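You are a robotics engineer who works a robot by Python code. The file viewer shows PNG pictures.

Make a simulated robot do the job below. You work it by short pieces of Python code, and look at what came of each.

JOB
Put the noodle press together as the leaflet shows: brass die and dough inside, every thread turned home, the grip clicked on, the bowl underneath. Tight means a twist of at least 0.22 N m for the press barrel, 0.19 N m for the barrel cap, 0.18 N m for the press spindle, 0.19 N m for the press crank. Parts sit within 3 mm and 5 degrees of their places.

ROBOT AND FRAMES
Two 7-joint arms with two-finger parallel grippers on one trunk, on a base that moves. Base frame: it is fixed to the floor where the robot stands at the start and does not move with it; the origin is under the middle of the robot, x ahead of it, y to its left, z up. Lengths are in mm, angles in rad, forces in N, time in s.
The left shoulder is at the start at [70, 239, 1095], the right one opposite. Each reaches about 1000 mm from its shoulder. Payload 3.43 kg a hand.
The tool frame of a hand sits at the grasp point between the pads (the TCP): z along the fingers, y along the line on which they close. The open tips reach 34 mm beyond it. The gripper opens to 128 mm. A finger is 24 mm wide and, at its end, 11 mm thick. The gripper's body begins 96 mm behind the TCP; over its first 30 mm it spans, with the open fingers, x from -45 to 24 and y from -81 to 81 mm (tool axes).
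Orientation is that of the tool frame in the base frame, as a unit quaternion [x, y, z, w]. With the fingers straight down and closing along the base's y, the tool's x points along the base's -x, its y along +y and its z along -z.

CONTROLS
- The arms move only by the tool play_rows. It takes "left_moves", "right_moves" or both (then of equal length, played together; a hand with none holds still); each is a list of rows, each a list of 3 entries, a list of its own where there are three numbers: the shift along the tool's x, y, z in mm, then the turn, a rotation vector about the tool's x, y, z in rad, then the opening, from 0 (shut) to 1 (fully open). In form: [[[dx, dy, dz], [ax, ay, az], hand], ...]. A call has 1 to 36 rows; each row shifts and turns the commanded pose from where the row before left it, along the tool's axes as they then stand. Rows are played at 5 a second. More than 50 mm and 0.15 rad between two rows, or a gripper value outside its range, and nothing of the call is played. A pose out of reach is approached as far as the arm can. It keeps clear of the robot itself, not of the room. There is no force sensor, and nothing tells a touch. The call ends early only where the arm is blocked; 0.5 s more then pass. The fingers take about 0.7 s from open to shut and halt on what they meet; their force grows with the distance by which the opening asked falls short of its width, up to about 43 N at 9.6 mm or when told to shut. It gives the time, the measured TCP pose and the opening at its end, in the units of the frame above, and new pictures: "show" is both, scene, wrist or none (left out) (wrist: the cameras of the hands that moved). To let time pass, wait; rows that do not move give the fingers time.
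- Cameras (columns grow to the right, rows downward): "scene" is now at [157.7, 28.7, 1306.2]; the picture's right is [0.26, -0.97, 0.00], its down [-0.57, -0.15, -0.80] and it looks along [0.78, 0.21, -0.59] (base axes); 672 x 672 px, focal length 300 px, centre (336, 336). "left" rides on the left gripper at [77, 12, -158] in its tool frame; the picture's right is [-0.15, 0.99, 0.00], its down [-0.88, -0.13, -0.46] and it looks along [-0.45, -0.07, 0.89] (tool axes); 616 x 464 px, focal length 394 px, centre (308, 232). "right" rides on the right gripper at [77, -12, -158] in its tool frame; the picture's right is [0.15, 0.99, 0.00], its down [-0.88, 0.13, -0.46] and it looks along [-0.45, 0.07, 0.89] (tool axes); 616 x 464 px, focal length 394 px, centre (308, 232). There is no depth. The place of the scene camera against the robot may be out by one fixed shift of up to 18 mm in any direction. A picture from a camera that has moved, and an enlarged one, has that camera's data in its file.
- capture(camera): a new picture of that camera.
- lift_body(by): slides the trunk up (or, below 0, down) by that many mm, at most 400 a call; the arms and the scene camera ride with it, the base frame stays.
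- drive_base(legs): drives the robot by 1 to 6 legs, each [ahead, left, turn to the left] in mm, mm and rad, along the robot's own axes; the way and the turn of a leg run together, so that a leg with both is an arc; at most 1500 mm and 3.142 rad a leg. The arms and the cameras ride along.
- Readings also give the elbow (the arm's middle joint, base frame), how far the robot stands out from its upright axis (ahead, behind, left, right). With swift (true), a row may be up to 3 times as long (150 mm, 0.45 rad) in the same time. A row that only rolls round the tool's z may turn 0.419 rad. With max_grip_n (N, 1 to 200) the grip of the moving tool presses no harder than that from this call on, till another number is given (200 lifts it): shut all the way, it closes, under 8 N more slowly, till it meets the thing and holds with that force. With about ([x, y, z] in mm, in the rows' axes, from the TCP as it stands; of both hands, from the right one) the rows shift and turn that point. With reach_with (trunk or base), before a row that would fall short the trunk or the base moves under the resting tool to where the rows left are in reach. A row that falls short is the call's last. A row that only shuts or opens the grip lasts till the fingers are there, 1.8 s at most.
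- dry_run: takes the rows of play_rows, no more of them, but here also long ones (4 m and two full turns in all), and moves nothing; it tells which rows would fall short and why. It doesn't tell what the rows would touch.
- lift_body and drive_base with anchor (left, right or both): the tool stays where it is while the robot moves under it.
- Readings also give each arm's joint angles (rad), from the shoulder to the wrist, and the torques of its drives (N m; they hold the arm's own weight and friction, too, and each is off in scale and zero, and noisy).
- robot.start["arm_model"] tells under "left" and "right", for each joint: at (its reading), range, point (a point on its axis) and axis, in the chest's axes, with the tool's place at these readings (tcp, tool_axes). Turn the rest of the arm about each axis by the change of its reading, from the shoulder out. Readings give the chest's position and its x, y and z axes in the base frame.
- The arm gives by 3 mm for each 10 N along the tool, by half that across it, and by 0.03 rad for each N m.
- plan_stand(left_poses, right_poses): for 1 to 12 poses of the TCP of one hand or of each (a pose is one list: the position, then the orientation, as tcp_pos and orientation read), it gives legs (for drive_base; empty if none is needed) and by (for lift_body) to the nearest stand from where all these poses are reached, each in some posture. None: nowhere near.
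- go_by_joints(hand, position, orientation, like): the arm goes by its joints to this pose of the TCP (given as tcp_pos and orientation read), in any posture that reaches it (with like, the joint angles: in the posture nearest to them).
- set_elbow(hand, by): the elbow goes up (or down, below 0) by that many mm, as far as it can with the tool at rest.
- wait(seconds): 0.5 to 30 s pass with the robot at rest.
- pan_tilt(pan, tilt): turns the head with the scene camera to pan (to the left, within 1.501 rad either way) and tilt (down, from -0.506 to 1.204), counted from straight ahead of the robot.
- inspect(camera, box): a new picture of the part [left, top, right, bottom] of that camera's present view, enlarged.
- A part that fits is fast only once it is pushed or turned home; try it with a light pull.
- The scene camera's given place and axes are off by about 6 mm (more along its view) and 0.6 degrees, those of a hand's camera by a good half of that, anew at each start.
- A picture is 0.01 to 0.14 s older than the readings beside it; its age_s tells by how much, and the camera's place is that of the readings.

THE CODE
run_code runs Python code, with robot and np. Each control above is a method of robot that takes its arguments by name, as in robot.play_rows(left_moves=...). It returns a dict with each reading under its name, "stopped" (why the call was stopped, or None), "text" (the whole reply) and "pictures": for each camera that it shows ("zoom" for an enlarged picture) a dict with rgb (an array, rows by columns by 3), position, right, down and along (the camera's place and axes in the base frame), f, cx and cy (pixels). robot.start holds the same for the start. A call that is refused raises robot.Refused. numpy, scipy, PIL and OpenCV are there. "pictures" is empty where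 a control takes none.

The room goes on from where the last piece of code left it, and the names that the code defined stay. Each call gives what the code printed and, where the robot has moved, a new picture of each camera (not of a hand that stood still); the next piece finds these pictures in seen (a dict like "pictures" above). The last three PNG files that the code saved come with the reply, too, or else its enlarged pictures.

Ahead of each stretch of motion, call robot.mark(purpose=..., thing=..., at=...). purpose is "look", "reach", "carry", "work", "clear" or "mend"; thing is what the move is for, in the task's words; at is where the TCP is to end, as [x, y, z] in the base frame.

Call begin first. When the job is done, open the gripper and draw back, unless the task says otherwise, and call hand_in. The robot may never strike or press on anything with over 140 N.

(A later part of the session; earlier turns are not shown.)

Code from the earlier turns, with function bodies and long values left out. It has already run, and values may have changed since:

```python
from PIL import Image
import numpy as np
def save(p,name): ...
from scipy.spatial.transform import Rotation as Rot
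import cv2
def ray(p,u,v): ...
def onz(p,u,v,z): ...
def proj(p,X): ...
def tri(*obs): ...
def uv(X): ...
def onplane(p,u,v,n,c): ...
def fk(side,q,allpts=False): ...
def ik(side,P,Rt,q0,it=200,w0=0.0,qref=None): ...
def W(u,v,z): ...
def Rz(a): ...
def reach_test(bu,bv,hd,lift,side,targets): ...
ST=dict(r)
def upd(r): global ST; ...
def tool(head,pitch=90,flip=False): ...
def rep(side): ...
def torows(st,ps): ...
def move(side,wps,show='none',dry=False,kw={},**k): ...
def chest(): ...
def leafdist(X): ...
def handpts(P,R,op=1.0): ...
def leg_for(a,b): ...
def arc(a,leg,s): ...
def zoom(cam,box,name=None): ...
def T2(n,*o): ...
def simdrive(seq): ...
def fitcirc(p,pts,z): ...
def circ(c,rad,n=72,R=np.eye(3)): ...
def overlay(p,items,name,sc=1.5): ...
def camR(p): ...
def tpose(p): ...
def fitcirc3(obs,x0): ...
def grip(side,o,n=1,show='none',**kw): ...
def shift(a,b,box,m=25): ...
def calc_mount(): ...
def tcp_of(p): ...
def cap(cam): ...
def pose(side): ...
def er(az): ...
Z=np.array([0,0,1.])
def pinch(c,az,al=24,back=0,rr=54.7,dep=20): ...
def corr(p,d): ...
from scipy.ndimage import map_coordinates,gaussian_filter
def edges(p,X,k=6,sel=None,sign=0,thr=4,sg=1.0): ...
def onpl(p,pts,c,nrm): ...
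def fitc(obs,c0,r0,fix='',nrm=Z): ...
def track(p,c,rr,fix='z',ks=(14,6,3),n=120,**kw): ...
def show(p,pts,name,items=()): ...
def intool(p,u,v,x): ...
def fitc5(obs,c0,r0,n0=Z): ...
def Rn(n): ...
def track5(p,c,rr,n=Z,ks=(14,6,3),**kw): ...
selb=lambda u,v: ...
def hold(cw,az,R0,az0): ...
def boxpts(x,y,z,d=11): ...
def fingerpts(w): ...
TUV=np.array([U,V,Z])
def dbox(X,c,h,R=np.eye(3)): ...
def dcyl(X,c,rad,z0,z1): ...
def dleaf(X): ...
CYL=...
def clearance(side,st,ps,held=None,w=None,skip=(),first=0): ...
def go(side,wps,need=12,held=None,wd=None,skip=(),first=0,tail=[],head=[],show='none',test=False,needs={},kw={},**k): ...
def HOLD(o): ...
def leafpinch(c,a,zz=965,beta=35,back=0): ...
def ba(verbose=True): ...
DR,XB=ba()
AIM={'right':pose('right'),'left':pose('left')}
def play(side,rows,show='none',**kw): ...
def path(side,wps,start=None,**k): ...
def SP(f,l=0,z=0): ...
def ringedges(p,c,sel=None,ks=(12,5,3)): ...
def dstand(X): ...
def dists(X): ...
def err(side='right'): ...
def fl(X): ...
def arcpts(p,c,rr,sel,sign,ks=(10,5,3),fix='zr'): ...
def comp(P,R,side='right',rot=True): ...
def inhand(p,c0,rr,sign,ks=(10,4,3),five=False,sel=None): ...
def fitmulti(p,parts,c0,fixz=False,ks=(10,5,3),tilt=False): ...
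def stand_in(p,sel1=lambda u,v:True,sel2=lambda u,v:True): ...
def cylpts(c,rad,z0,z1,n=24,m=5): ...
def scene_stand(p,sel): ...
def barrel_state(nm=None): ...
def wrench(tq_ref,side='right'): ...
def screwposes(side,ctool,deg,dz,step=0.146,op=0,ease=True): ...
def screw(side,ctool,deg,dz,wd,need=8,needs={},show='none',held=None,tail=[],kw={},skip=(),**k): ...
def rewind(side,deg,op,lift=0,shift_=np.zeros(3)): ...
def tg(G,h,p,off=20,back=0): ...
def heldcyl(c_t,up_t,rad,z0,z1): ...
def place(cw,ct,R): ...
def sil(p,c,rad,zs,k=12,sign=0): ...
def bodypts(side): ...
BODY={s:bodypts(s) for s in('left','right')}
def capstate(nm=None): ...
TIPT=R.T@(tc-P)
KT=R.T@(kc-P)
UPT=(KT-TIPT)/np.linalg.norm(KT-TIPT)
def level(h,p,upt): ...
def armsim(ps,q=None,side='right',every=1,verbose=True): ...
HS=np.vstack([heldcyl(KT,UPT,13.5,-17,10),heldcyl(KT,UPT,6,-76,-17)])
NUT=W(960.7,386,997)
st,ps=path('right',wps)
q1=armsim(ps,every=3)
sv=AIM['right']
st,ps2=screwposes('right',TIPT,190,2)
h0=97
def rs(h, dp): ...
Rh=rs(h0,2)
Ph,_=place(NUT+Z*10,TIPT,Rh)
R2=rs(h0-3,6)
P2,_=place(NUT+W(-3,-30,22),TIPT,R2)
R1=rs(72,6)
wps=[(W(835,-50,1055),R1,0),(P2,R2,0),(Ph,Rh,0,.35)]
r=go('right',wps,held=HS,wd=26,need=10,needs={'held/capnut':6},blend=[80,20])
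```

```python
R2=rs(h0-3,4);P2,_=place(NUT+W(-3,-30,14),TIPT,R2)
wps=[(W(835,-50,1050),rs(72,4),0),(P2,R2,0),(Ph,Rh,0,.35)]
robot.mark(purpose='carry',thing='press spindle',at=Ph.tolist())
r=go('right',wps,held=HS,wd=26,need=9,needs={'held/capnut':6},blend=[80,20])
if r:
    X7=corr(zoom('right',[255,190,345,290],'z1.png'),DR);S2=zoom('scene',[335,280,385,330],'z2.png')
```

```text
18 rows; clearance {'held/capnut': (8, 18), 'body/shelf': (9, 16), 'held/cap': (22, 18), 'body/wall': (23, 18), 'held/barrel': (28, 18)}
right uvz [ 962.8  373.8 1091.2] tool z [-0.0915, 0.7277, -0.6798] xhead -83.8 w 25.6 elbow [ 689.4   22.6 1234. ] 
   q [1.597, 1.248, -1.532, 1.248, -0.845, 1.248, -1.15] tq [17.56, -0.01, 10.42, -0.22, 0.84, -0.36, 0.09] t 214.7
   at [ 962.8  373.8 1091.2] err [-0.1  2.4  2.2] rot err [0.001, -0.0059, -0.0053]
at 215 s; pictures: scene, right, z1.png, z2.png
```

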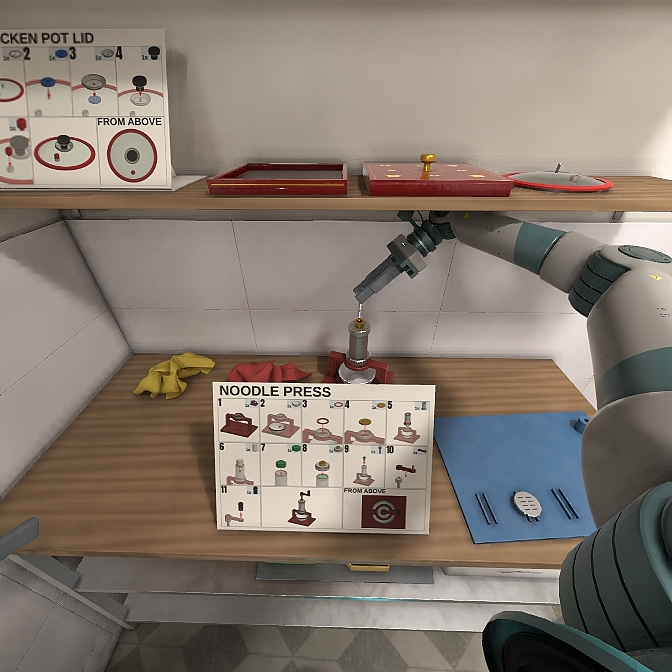

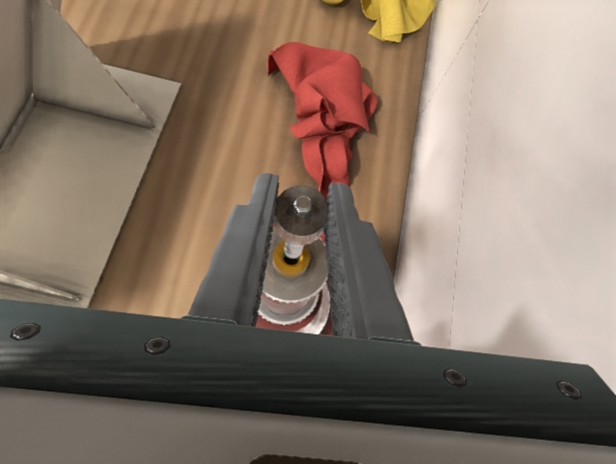

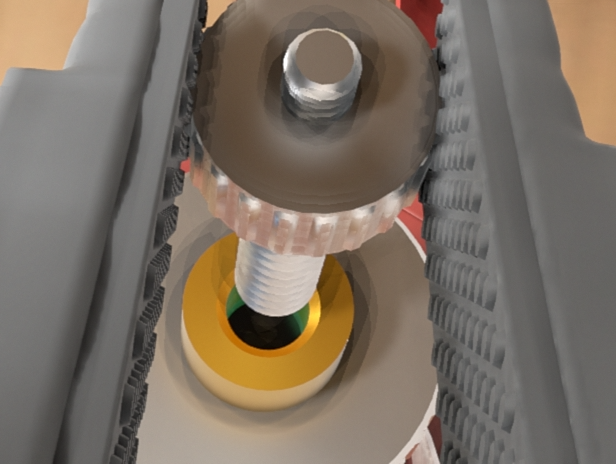

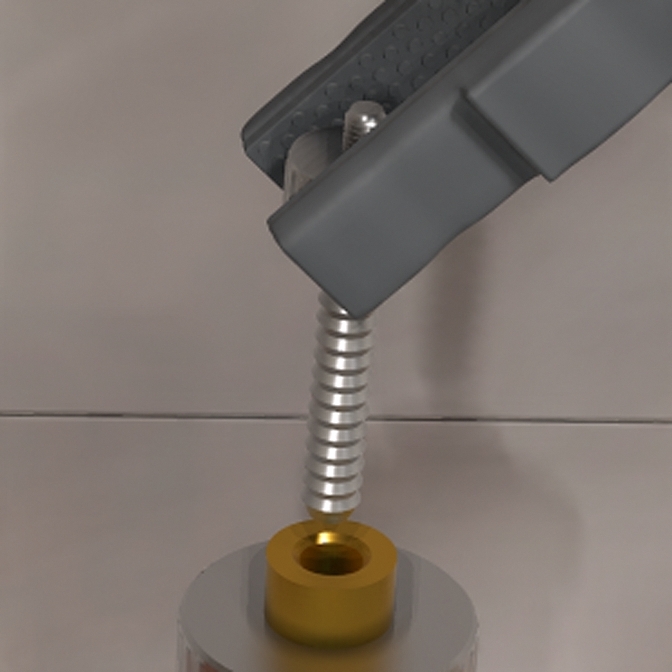

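```python
def ptcp(p):  # measured TCP of a corrected wrist picture
    q=dict(p);M=camR(p);Rt=None
    return None
Xr=zoom('right',[255,190,345,290]);P,R=tcp_of(Xr);X7=corr(Xr,DR)
tip=P+R@TIPT;print('tip',uv(tip),'up',np.round(uv(R@UPT),4).tolist())
t2,_,e,pe=track(X7,tip,5.8,fix='zr',ks=(6,4,3),sel=lambda u,v:v>275);print('tip seen',uv(t2),e)
c0=onz(X7,268,312,997)
nc,n_,e,pn=fitmulti(X7,[(0,12.9,0,lambda u,v:v>255),(0,7.8,0,lambda u,v:v>290)],c0,fixz=True,ks=(8,4,3));print('nut',uv(nc),e)
nc2,n_,e,pn=fitmulti(X7,[(0,12.9,0,lambda u,v:v>255),(0,7.8,0,lambda u,v:v>290)],nc,fixz=False,ks=(4,3));print('nut free z',uv(nc2),e)
show(X7,np.vstack([pn,pe]),'z1.png',[circ(nc,12.9),circ(t2,5.8)])
# scene, anchored on the nut
o,d=ray(S2,331,553);b=(nc-o)-d*((nc-o)@d);S2b=dict(S2);S2b['position']=S2['position']+b;print('bias',uv(b))
ns,rr,e,ps_=track(S2b,nc,12.9,fix='z',ks=(6,4,3),sel=lambda u,v:abs(u-331)>25 or v>560);print(uv(ns),rr,e)
S2b['position']=S2b['position']+(nc-ns)
so,sd=sil(S2b,tip,5.5,[tip[2]+z for z in(1,5,10,15,20,25,30,35,40)],k=12);print(np.round(so,2).T.tolist(),uv(sd))
overlay(S2b,[circ(nc,12.9),circ(tip,5.8),circ(P+R@KT+R@UPT*10,3),circ(P+R@KT,13.4)],'z2.png')
```

```text
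tip [ 961.2  388.5 1009.2] up [-0.0018, -0.0356, 0.9994]
tip seen [ 961.1  388.4 1009.2] 0.03983028950928169
nut [961.  387.6 997. ] 0.032597194560954
nut free z [961.  387.3 997.9] 0.02650466208899971
bias [ 0.9 10.8  0.1]
[960.7 387.5 997. ] 13.23060141044993 0.031684109624837475
[[0.06, 0.27, -0.06, -0.72, 0.71, 0.39, -0.06, 0.8, 0.15], [5.98, 5.95, 4.66, 4.01, 5.38, 5.29, 4.97, 4.88, 3.53]] [-0.1 -1.   0. ]
at 215 s; pictures: z1.png, z2.png
```

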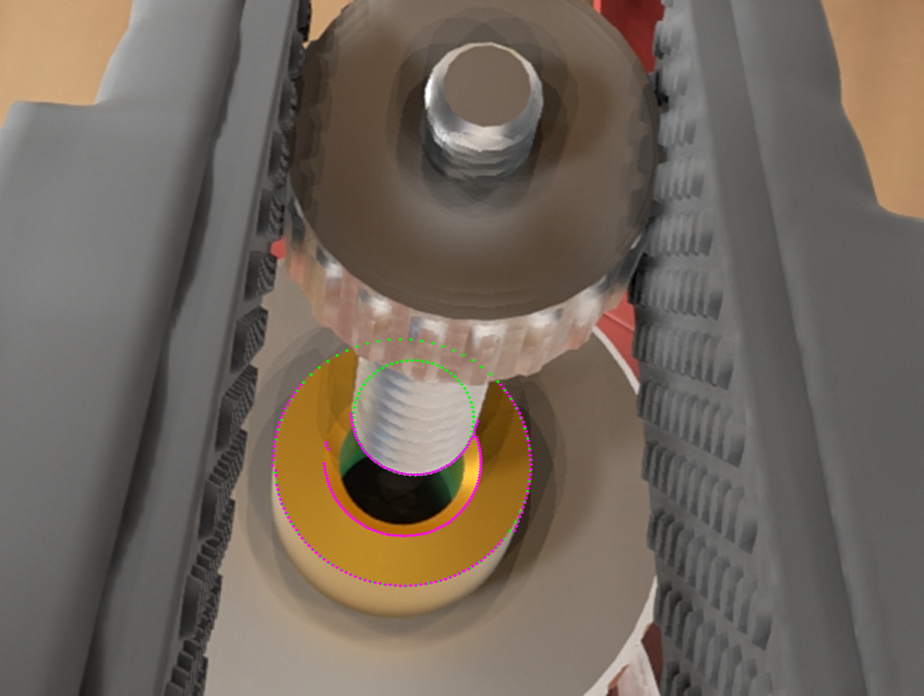

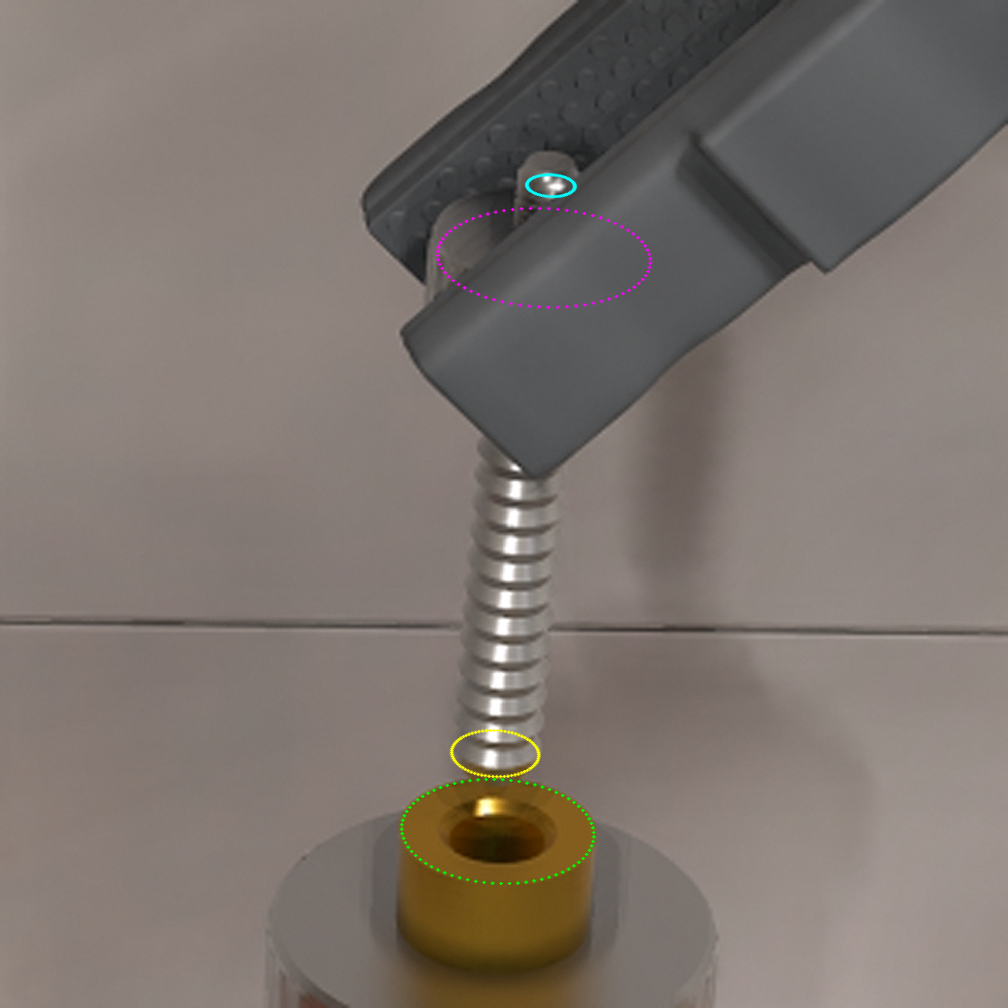

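```python
NUT=np.r_[nc[:2],997.];TQ0=np.array(ST['right_joint torques'])
Rs=level(h0,45,UPT)
A1_=comp(*place(NUT+Z*4,TIPT,Rs));A2_=comp(*place(NUT-Z*7,TIPT,Rs))
robot.mark(purpose='carry',thing='press spindle',at=A2_[0].tolist())
r=go('right',[(A1_[0],A1_[1],0,.12),(A2_[0],A2_[1],0,.1)],wd=26,need=9,blend=2,skip=('capnut',))
def st_():
    P,R=pose('right');print('tip',uv(P+R@TIPT-NUT),'up',np.round(uv(R@UPT),4).tolist(),'err',uv(err()));wrench(TQ0)
st_()
X8=corr(zoom('right',[255,190,345,290],'z1.png'),DR);S3=zoom('scene',[335,285,385,335],'z2.png')
```

```text
7 rows; clearance {'body/shelf': (10, 1), 'body/wall': (22, 4)}
right uvz [ 962.1  374.8 1078. ] tool z [-0.0923, 0.7085, -0.6996] xhead -83.6 w 25.7 elbow [ 691.    28.4 1229.3] 
   q [1.583, 1.239, -1.536, 1.25, -0.866, 1.239, -1.15] tq [9.64, 0.32, 4.72, 2.58, -0.69, 1.81, 0.01] t 216.3
   at [ 962.1  374.8 1078. ] err [-0.9  1.3  7.7] rot err [0.0094, -0.0104, -0.0067]
tip [-0.4 -0.4 -1.4] up [-0.0046, -0.0084, 1.0] err [-0.9  1.3  7.7]
   hand exerts F [ -7.3  -0.7 -11.4] M [-0.34, -0.34, -0.18]
at 216 s; pictures: scene, right, z1.png, z2.png
```

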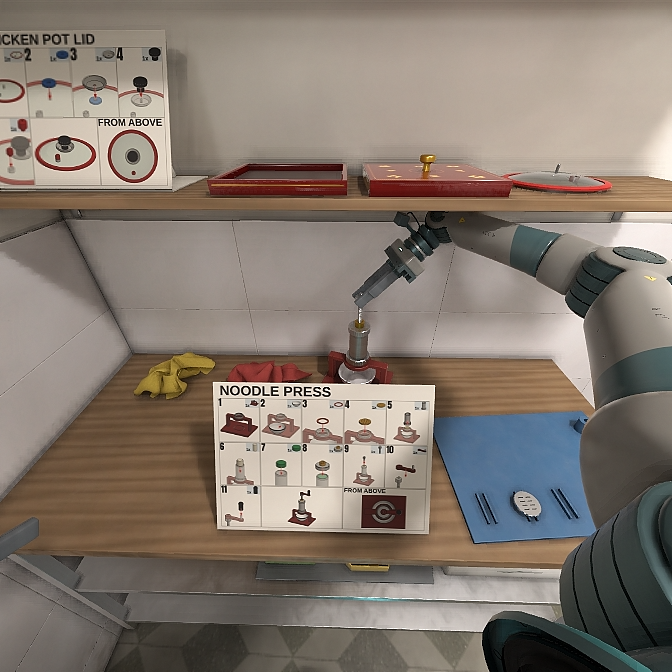

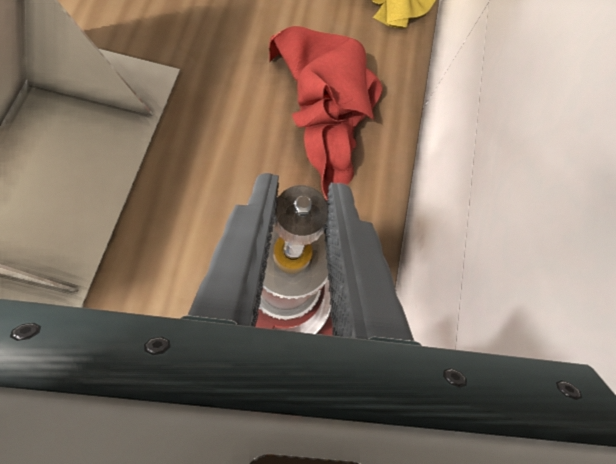

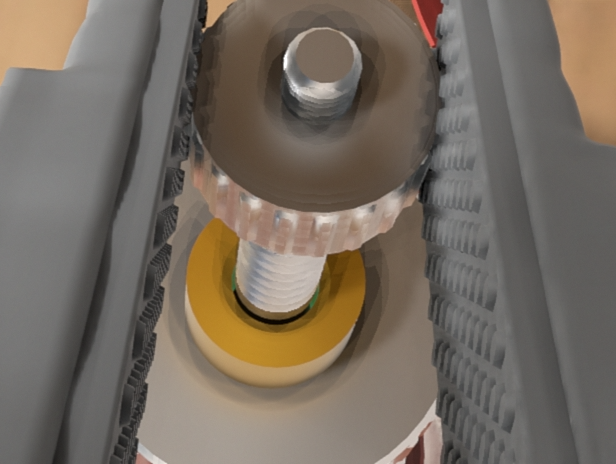

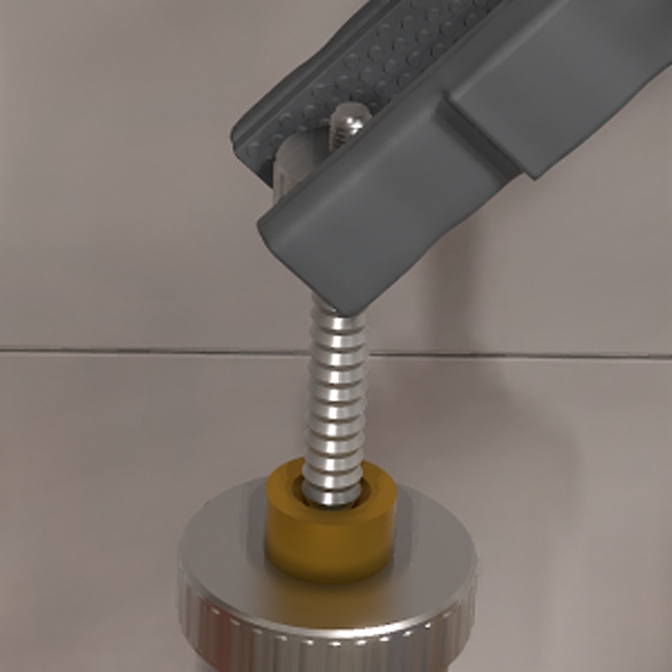

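```python
def simstroke(ct,deg,dz,every=4):
    st,ps=screwposes('right',ct,deg,dz);armsim(ps,every=every);return ps
ps=simstroke(TIPT,158,-1)
robot.mark(purpose='work',thing='press spindle',at=ps[-1][0].tolist())
r=screw('right',TIPT,158,-1,26,need=9,skip=('capnut',))
st_()
X9=corr(zoom('right',[255,190,345,290],'z1.png'),DR);S4=zoom('scene',[335,285,385,335],'z2.png')
```

```text
0 [1.58, 1.25, -1.55, 1.28, -0.89, 1.18, -1.08] e0.000 elb [ 690.   23. 1228.] wr [ 975.  206. 1237.] {'shelf': 72}
4 [1.68, 1.39, -1.67, 1.72, -1.45, 0.79, -0.12] e0.000 elb [ 654.  -29. 1234.] wr [ 874.  228. 1237.] {'shelf': 72}
8 [1.71, 1.34, -1.7, 1.96, -2.16, 1.03, 0.98] e0.000 elb [ 669.  -10. 1240.] wr [ 802.  301. 1237.] {'shelf': 90}
12 [1.69, 1.12, -1.7, 1.95, -2.32, 1.54, 1.62] e0.000 elb [ 714.   70. 1249.] wr [ 782.  401. 1237.] {'shelf': 103}
16 [1.66, 0.89, -1.68, 1.69, -2.22, 1.91, 2.03] e0.000 elb [ 743.  168. 1251.] wr [ 820.  497. 1238.] {'shelf': 80}
19 [1.76, 0.74, -1.88, 1.43, -1.99, 1.96, 2.28] e0.000 elb [ 746.  227. 1282.] wr [ 869.  539. 1238.] {'shelf': 63}
20 rows; clearance {'body/wall': (25, 1), 'body/shelf': (25, 20)}
STOPPED: stopped in row 20 (right hand): the arm was blocked; the commanded pose is now the measured one
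time_s: 220.8
left_tcp_pos: [255.1, 947.2, 1035.6]
left_orientation: [-0.01, 0.866, 0.005, 0.499]
left_width: 128.0
left_joint angles: [0.672, 1.213, -0.761, 2.396, 1.019, -0.728, 0.367]
left_joint torques: [11.89, 13.14, 9.16, 1.88, -0.24, 0.86, 0.01]
left_elbow: [-283.2, 983.9, 1105.5]
right_tcp_pos: [863.1, 565.2, 1075.0]
right_orientation: [0.853, -0.35, 0.362, 0.138]
right_width: 25.7
right_j
right uvz [ 953.9  394.3 1076. ] tool z [0.4204, -0.5765, -0.7007] xhead 124.2 w 25.7 elbow [ 745.3  213.  1292.4] 
   q [1.812, 0.77, -1.92, 1.52, -2.002, 1.92, 2.25] tq [26.01, -3.24, 9.2, -3.11, -0.95, 1.72, 0.01] t 220.8
   at [ 953.9  394.3 1076. ] err [0. 0. 0.] rot err [0.0, 0.0, 0.0]
tip [ 0.5 -3.1 -3.4] up [-0.0052, 0.0038, 1.0] err [0. 0. 0.]
   hand exerts F [ 2.8 -1.   9.9] M [-1.01, 0.06, -0.54]
at 221 s; pictures: scene, right, z1.png, z2.png
```

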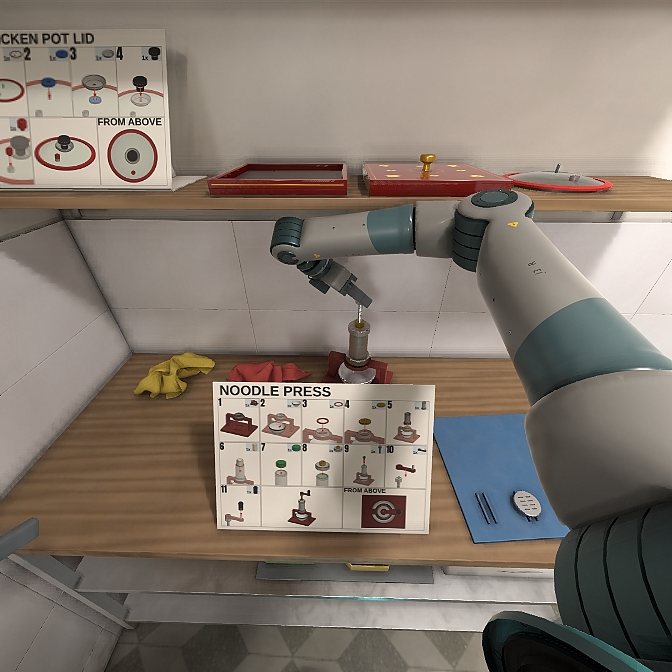

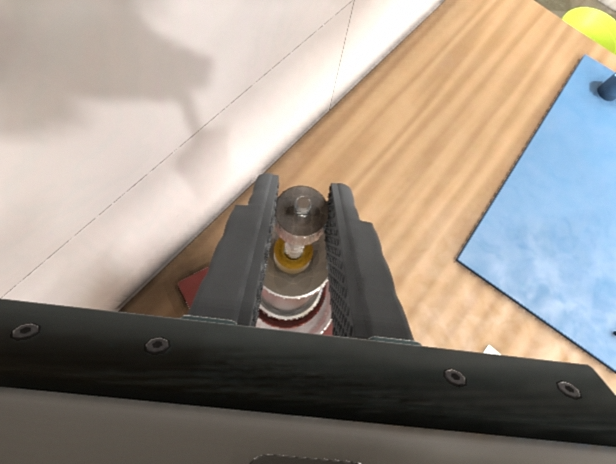

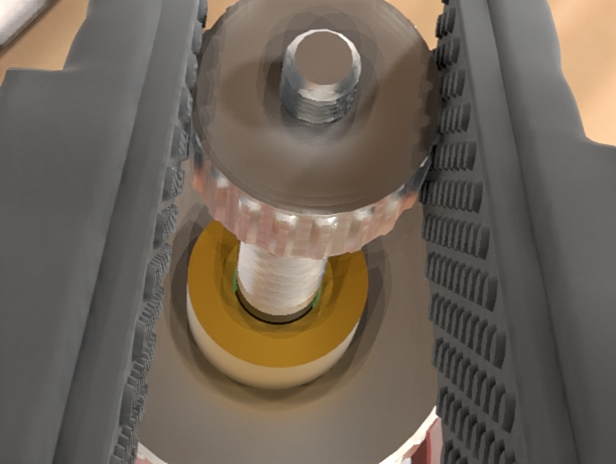

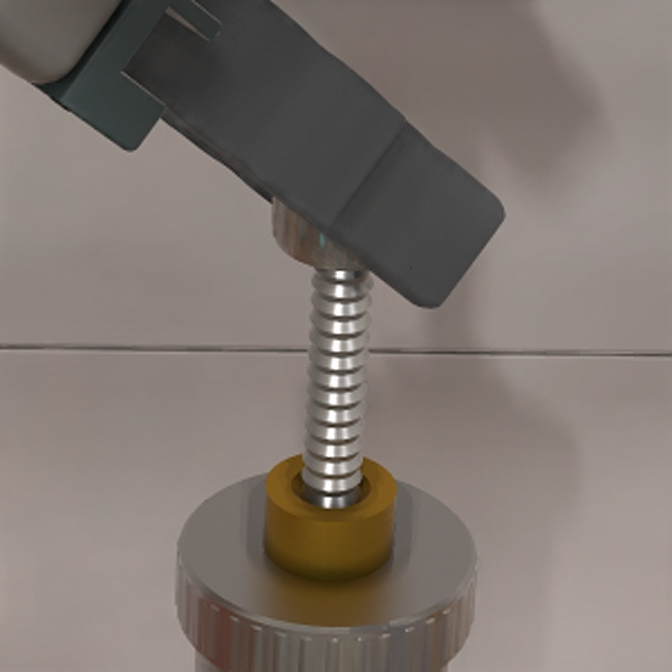

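```python
print(r['text'])
C,CR=chest();q=np.array(ST['right_joint angles']);_,_,pt,_=fk('right',q,True);pw=C+pt@CR.T
seg=np.linspace(pw[3],pw[5],14);print(np.c_[seg@TUV.T,dists(seg@TUV.T)['shelf']].round())
S5=zoom('scene',[255,170,435,320],'z1.png');S6=zoom('scene',[400,160,560,290],'z2.png')
print(shift(S3,S4,(180,560,480,660)))
```

```text
time_s: 220.8
left_tcp_pos: [255.1, 947.2, 1035.6]
left_orientation: [-0.01, 0.866, 0.005, 0.499]
left_width: 128.0
left_joint angles: [0.672, 1.213, -0.761, 2.396, 1.019, -0.728, 0.367]
left_joint torques: [11.89, 13.14, 9.16, 1.88, -0.24, 0.86, 0.01]
left_elbow: [-283.2, 983.9, 1105.5]
right_tcp_pos: [863.1, 565.2, 1075.0]
right_orientation: [0.853, -0.35, 0.362, 0.138]
right_width: 25.7
right_joint angles: [1.812, 0.77, -1.92, 1.52, -2.002, 1.92, 2.25]
right_joint torques: [26.01, -3.24, 9.2, -3.11, -0.95, 1.72, 0.01]
right_elbow: [693.7, 345.8, 1292.4]
right joints allow a turn about the tool's z of: [0.698, -5.236]
trunk travel left (down, up): [-707.0, 233.0]
robot x, y, heading: [47.9, 407.1, 0.823]
stands out: [735.0, 299.0, 714.0, 599.0]
chest position: [49.6, 411.8, 1226.1]
chest axes: [[0.6805, 0.7327, -0.0029], [-0.7327, 0.6805, 0.0], [0.002, 0.0021, 1.0]]
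head pan, tilt: [-0.618, 0.62]
stopped in row 20 (right hand): the arm was blocked; the commanded pose is now the measured one
[[ 744.  212. 1294.  113.]
 [ 752.  236. 1290.  106.]
 [ 760.  261. 1286.   99.]
 [ 768.  285. 1282.   92.]
 [ 777.  309. 1279.   85.]
 [ 785.  334. 1275.   79.]
 [ 793.  358. 1271.   74.]
 [ 801.  383. 1267.   69.]
 [ 809.  407. 1263.   65.]
 [ 818.  431. 1259.   63.]
 [ 826.  456. 1256.   61.]
 [ 834.  480. 1252.   61.]
 [ 842.  505. 1248.   63.]
 [ 850.  529. 1244.   65.]]
(-0.17, -3.12, 0.73)
at 221 s; pictures: z1.png, z2.png
```

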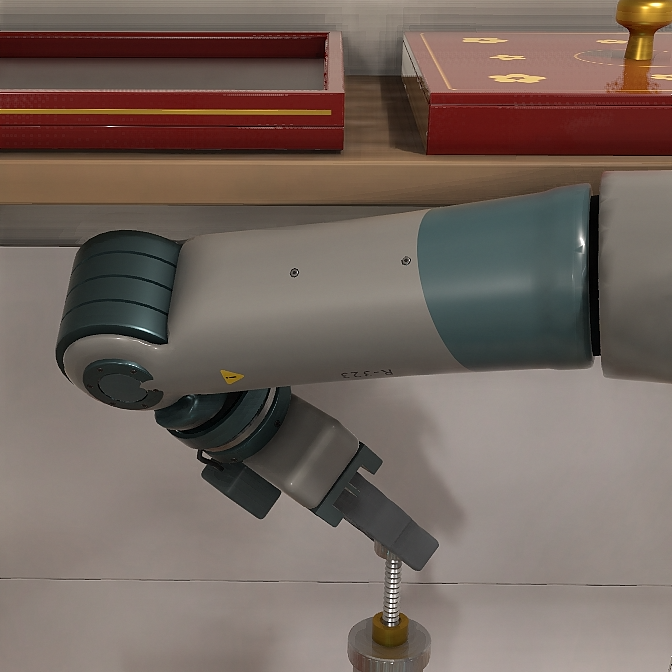

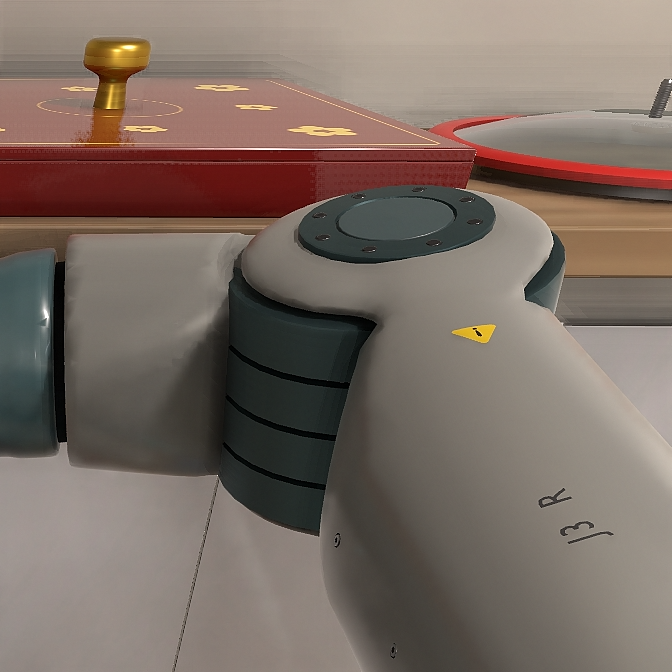

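```python
def scn(S,guess=None):
    """scene zoom, shifted so that the nut's top lies at NUT"""
    Sb=dict(S);Sb['position']=S['position']+W(0.9,10.8,0.1)
    for ks in((14,6,3),(4,3)):
        ns,n_,e,ps_=fitmulti(Sb,[(0,13.2,0,lambda u,v,c=proj(Sb,NUT):abs(u-c[0])>34 or v>c[1]+10)],NUT,fixz=True,ks=ks)
        Sb['position']=Sb['position']+(NUT-ns)
    return Sb,e
def rings(Sb,z0=8,z1=36):
    zs=np.arange(z0,z1,.05);vw=NUT-Sb['position'];vw[2]=0;vw/=np.linalg.norm(vw);sd=np.cross(vw,Z)
    g=Sb['rgb'].astype(float).mean(2);out=[]
    for s_ in(-1,1):
        pr=np.mean([map_coordinates(g,(proj(Sb,NUT+sd*s_*o+np.outer(zs,Z))-.5).T[::-1],order=1) for o in(4.6,5,5.4)],0);pr-=gaussian_filter(pr,60)
        best=max(((abs((pr*np.exp(-2j*np.pi*zs/pp)).sum()),pp) for pp in np.arange(3,5,.01)))
        out.append((round(best[1],2),round(float((-np.angle((pr*np.exp(-2j*np.pi*(zs-20)/4.0)).sum())/2/np.pi*4)),2)))
    return out
ims=[]
for S in(S3,S4):
    Sb,e=scn(S);print(uv(Sb['position']-S['position']),e,rings(Sb),proj(Sb,NUT))
    c=proj(Sb,NUT);M=np.float32([[2.5,0,250-2.5*c[0]],[0,2.5,700-2.5*c[1]]]);ims.append(cv2.warpAffine(S['rgb'],M,(500,850),flags=cv2.INTER_CUBIC))
Image.fromarray(np.hstack(ims)).save('z1.png')
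```

```text
[ 1.3 11.   0.1] 0.03823523974120491 [(np.float64(4.59), -0.68), (np.float64(4.04), -0.36)] [331.1 489.5]
[ 1.1 11.1  0.1] 0.040206122325989746 [(np.float64(3.82), 0.99), (np.float64(4.05), 1.97)] [331.3 486.2]
at 221 s; pictures: z1.png
```

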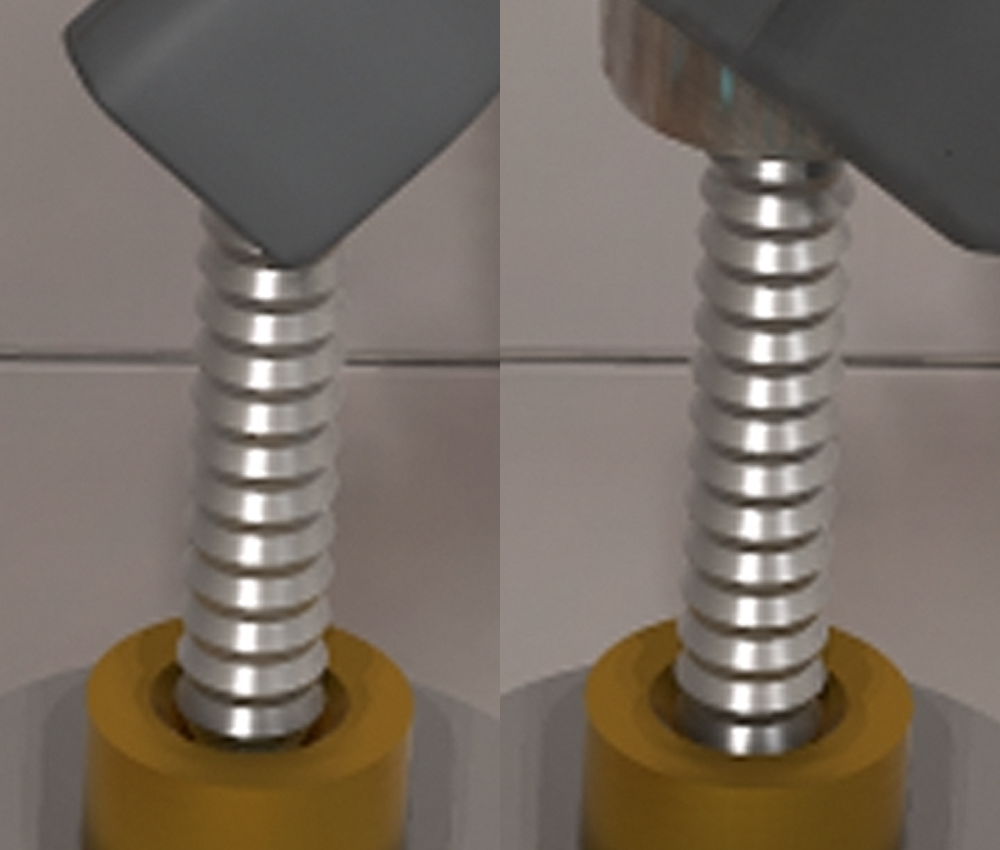

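```python
S5b=dict(S5);S5b['position']=S5['position']+W(1.1,11,0.1)
edge=np.array([W(858,v,1310) for v in np.arange(150,700,6)])
f_=(pw[5]-pw[3]);f_/=np.linalg.norm(f_);_,_,pt,ax=fk('right',q,True);axw=ax@CR.T
items=[edge,np.linspace(pw[3],pw[5],30),np.vstack([circ(pw[3]+(pw[5]-pw[3])*t,40,48,Rn(f_)) for t in(.5,.7,.85)]),np.vstack([circ(pw[5]+axw[5]*s,36,48,Rn(axw[5])) for s in(-45,45)])]
overlay(S5b,items,'z1.png')
L3=zoom('scene',[288,486,318,516],'z2.png')
S7=zoom('scene',[20,150,140,270],'z3.png')
```

```text
at 221 s; pictures: z1.png, z2.png, z3.png
```

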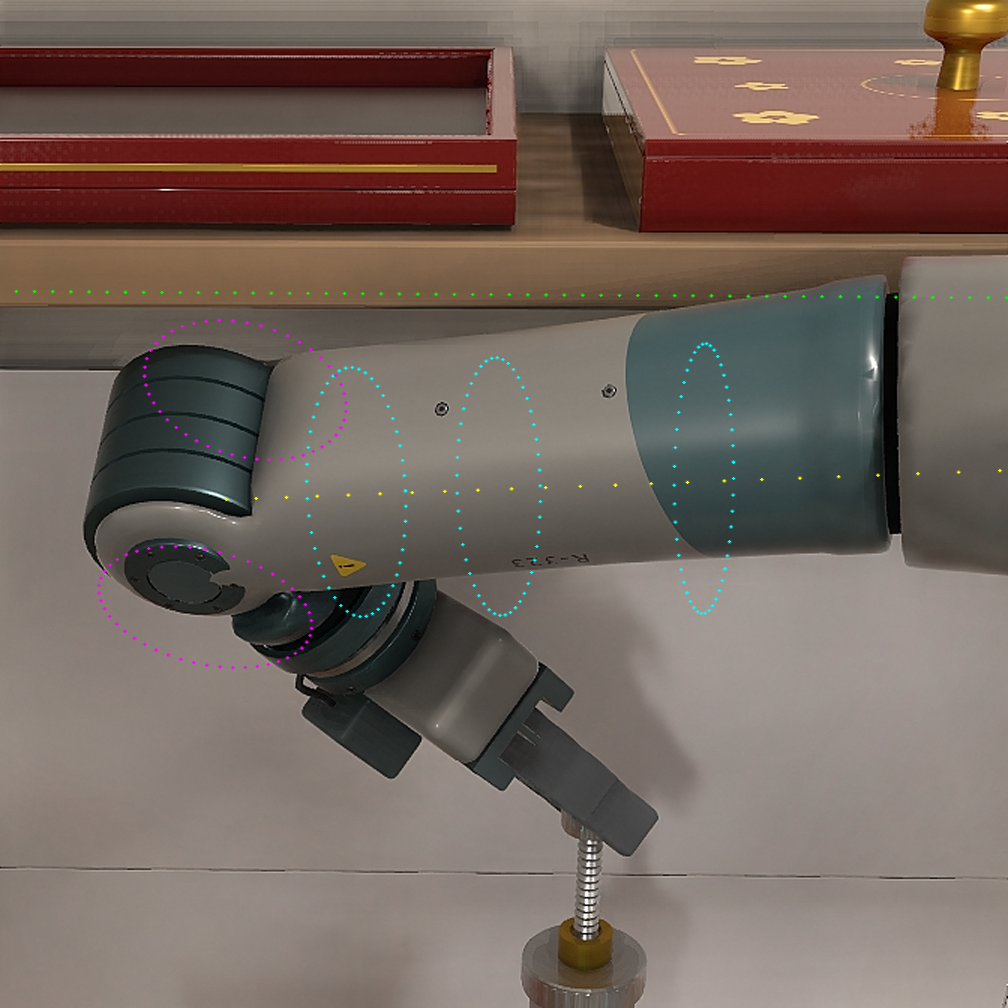

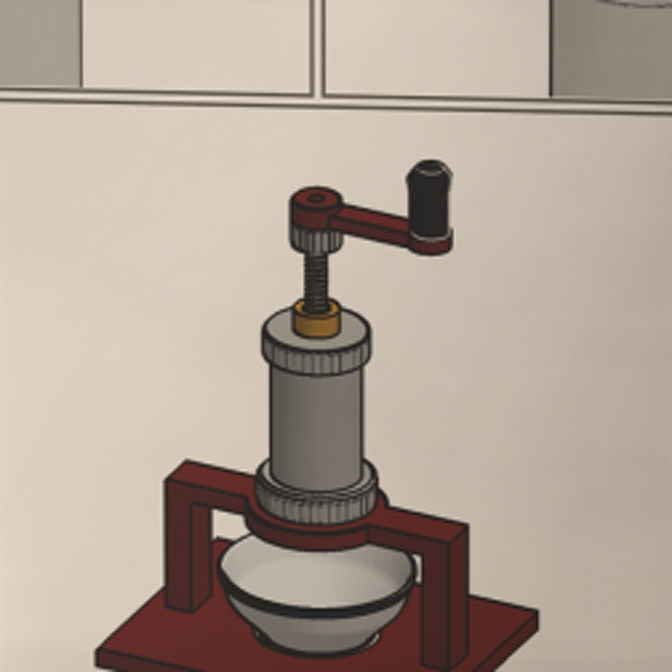

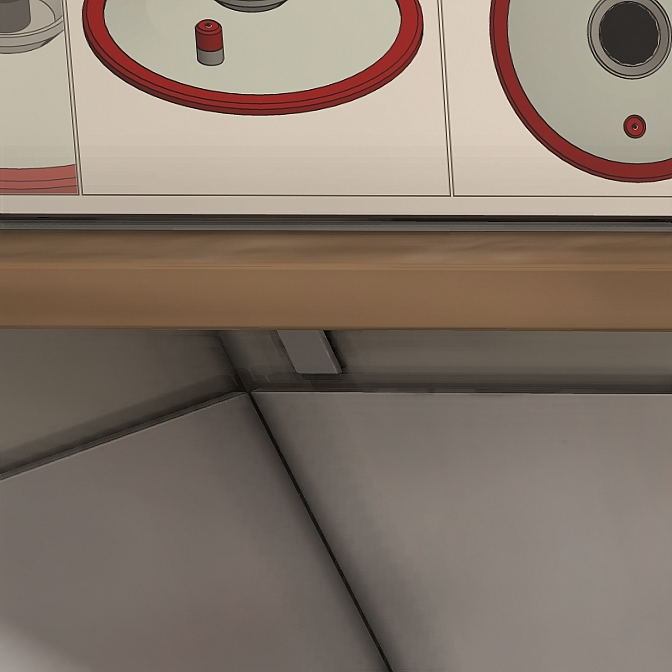

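```python
AX=W(960.8,386.0,0);NUT=AX+Z*997
robot.mark(purpose='work',thing='press spindle',at=AIM['right'][0].tolist())
r=play('right',[HOLD(0.33)]);rep('right');print(uv(err()))
S8=zoom('scene',[335,285,385,335],'z2.png');X10=corr(zoom('right',[255,190,345,290],'z1.png'),DR)
Sb,e=scn(S8);print(rings(Sb),proj(Sb,NUT))
```

```text
right uvz [ 952.4  393.7 1076.3] tool z [0.4197, -0.5782, -0.6997] xhead 124.3 w 42.1 elbow [ 745.   213.5 1295. ] 
   q [1.81, 0.773, -1.922, 1.525, -2.002, 1.92, 2.251] tq [24.1, -1.25, 9.7, -2.24, -0.81, 0.63, 0.1] t 221.8
[-1.5 -0.6  0.2]
[(np.float64(3.85), 1.14), (np.float64(4.06), 2.0)] [336.  488.4]
at 222 s; pictures: scene, right, z2.png, z1.png
```

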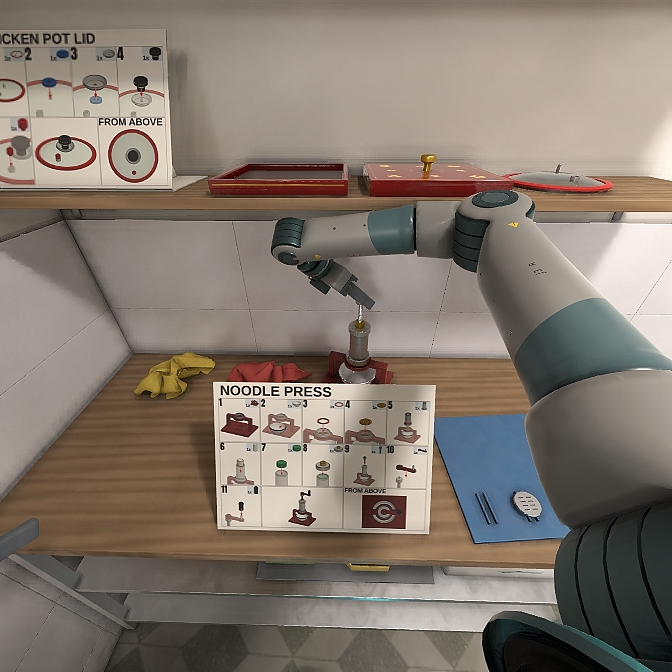

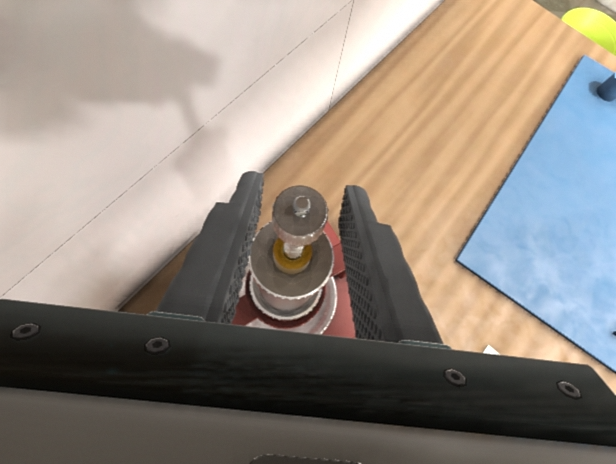

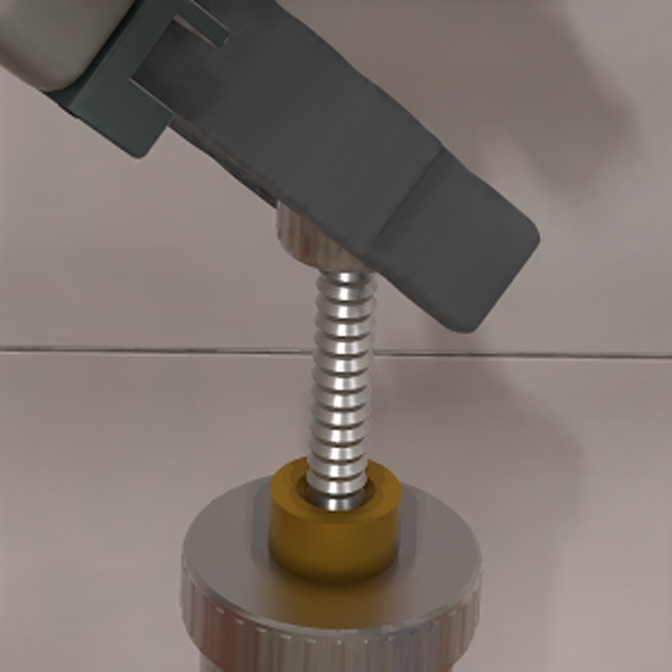

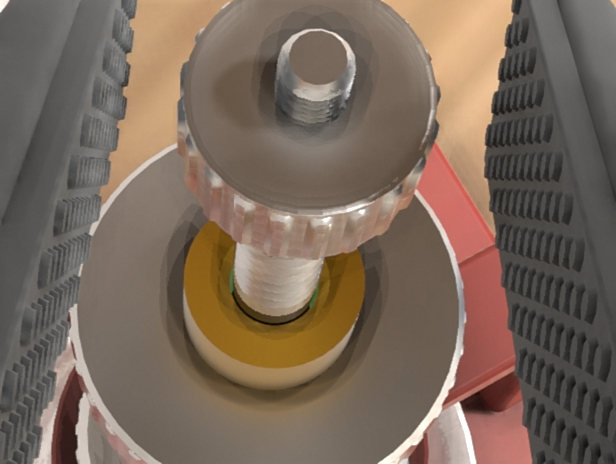

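```python
def knobz(Sb):
    """height of the knob's lower edge, seen on the side that faces the scene camera"""
    vw=NUT-Sb['position'];vw[2]=0;vw/=np.linalg.norm(vw)
    return vw
vw=knobz(Sb);o=onpl(Sb,[(345,271)],NUT-vw*13.6,vw)[0];print('knob bottom',uv(o))
nc,n_,e,pn=fitmulti(X10,[(0,12.9,0,lambda u,v:v>250)],onz(X10,274,285,997),fixz=True,ks=(8,4,3));print('nut',uv(nc),e)
KZ=1068.3
def setknob(kz):
    global KZ;KZ=kz
    CYL['knob']=(960.8,386,14,kz-17,kz);CYL['stud']=(960.8,386,4,kz,kz+10);CYL['thread']=(960.8,386,6,997,kz-17)
setknob(KZ)
def kp(h,p,zt):
    """hand astride the spindle, lowest finger corner at height zt, knob's middle on the fingers' centre line"""
    R=tool(h,p,True);G=AX+Z*(KZ-8.5);s=(G[2]-zt-12*np.cos(np.radians(p)))/np.sin(np.radians(p))
    return G+R[:,2]*(s-34),R
Pa,Ra=AIM['right'];G=AX+Z*(KZ-8.5);print('G in tool',Ra.T@(G-Pa))
def arc(h0,h1,p0,p1,g0,g1,op,z0=None,z1=None,step=.146):
    """poses round the spindle; g: the point G in the tool frame at both ends"""
    z0=KZ-8.5 if z0 is None else z0;z1=KZ-8.5 if z1 is None else z1
    N=int(np.ceil(np.hypot(np.radians(h1-h0),np.radians(p1-p0)*1.5)/step+1));wt=np.ones(N);wt[0]=wt[-1]=.5;s=np.cumsum(wt)/wt.sum();out=[]
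    for t in s:
        k=t*t*(3-2*t);R=tool(h0+(h1-h0)*t,p0+(p1-p0)*k,True);out.append((AX+Z*(z0+(z1-z0)*t)-R@(np.array(g0)*(1-k)+np.array(g1)*k),R,op))
    return out
P1,R1=kp(125,65,994);g1=R1.T@(G-P1);print(g1)
ps=arc(-54,125,44.5,65,Ra.T@(G-Pa),g1,.37)
print({n:(round(d),i) for n,(d,i) in clearance('right',AIM['right'],ps).items() if d<40})
q1=armsim(ps,every=4)
ps2=arc(125,-70,65,65,g1,g1,0,z1=KZ-8.5-2.2)
print({n:(round(d),i) for n,(d,i) in clearance('right',ps[-1][:2],ps2,w=26).items() if d<40})
armsim(ps2,q1,every=3)
print(robot.dry_run(right_moves=torows(AIM['right'],ps))['text'])
```

```text
knob bottom [ 947.3  387.7 1055.1]
nut [959.4 384.9 997. ] 0.006016147204375599
G in tool [-4.1 -0.6 19. ]
[ -0.   0. -33.]
{'fing/knob': (7, 1), 'body/wall': (7, 23), 'fing/cap': (11, 23), 'fing/capnut': (15, 23), 'body/shelf': (15, 12), 'fing/thread': (16, 1), 'fing/stud': (17, 1), 'fing/barrel': (17, 23)}
0 [1.82, 0.79, -1.93, 1.55, -2.03, 1.88, 2.18] e0.000 elb [ 743.  205. 1294.] wr [ 845.  523. 1242.] {'shelf': 65}
4 [1.89, 1.01, -1.96, 1.85, -2.18, 1.57, 1.8] e0.000 elb [ 724.  110. 1292.] wr [ 800.  436. 1244.] {'shelf': 86}
8 [1.92, 1.2, -1.96, 1.88, -2.09, 1.16, 1.18] e0.000 elb [ 693.   35. 1276.] wr [ 819.  347. 1247.] {'shelf': 72}
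12 [1.91, 1.24, -1.96, 1.68, -1.62, 0.94, 0.28] e0.000 elb [ 685.   20. 1269.] wr [ 879.  296. 1248.] {'shelf': 58}
16 [1.83, 1.16, -1.89, 1.42, -1.19, 1.08, -0.61] e0.000 elb [ 703.   52. 1266.] wr [ 944.  288. 1246.] {'shelf': 56}
20 [1.75, 1.04, -1.84, 1.16, -1.02, 1.37, -1.28] e0.000 elb [ 725.  102. 1261.] wr [ 994.  306. 1244.] {'shelf': 56, 'wall': 94}
22 [1.73, 0.99, -1.82, 1.07, -1.0, 1.48, -1.52] e0.000 elb [ 732.  124. 1259.] wr [1010.  316. 1244.] {'shelf': 57, 'wall': 78}
{'fing/knob': (-1, 21), 'fing/capnut': (6, 25), 'fing/thread': (7, 24), 'body/wall': (8, 1), 'fing/cap': (9, 25), 'fing/stud': (9, 3), 'fing/barrel': (15, 25), 'body/shelf': (19, 1)}
0 [1.74, 1.01, -1.83, 1.1, -1.01, 1.44, -1.44] e0.000 elb [ 730.  116. 1260.] wr [1005.  312. 1244.] {'shelf': 57, 'wall': 83}
3 [1.79, 1.1, -1.87, 1.29, -1.09, 1.23, -0.95] e0.000 elb [ 716.   79. 1265.] wr [ 971.  301. 1243.] {'shelf': 56}
6 [1.86, 1.15, -1.95, 1.46, -1.28, 1.06, -0.39] e0.000 elb [ 705.   57. 1272.] wr [ 934.  304. 1243.] {'shelf': 56}
9 [1.93, 1.15, -2.03, 1.58, -1.52, 1.01, 0.22] e0.000 elb [ 702.   53. 1283.] wr [ 903.  322. 1243.] {'shelf': 56}
12 [1.96, 1.11, -2.09, 1.64, -1.72, 1.08, 0.81] e0.000 elb [ 707.   67. 1294.] wr [ 882.  352. 1243.] {'shelf': 56}
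15 [1.97, 1.04, -2.11, 1.64, -1.81, 1.23, 1.3] e0.000 elb [ 716.   95. 1304.] wr [ 875.  387. 1242.] {'shelf': 55}
18 [1.95, 0.95, -2.12, 1.57, -1.79, 1.38, 1.71] e0.000 elb [ 726.  131. 1311.] wr [ 883.  423. 1242.] {'shelf': 50}
21 [1.92, 0.86, -2.12, 1.44, -1.7, 1.52, 2.05] e0.000 elb [ 734.  168. 1313.] wr [ 905.  451. 1242.] {'shelf': 43}
24 [1.89, 0.8, -2.11, 1.3, -1.6, 1.63, 2.3] e0.000 elb [ 739.  197. 1309.] wr [ 931.  467. 1242.] {'shelf': 39}
every row is in reach
at 222 s; pictures: scene
```

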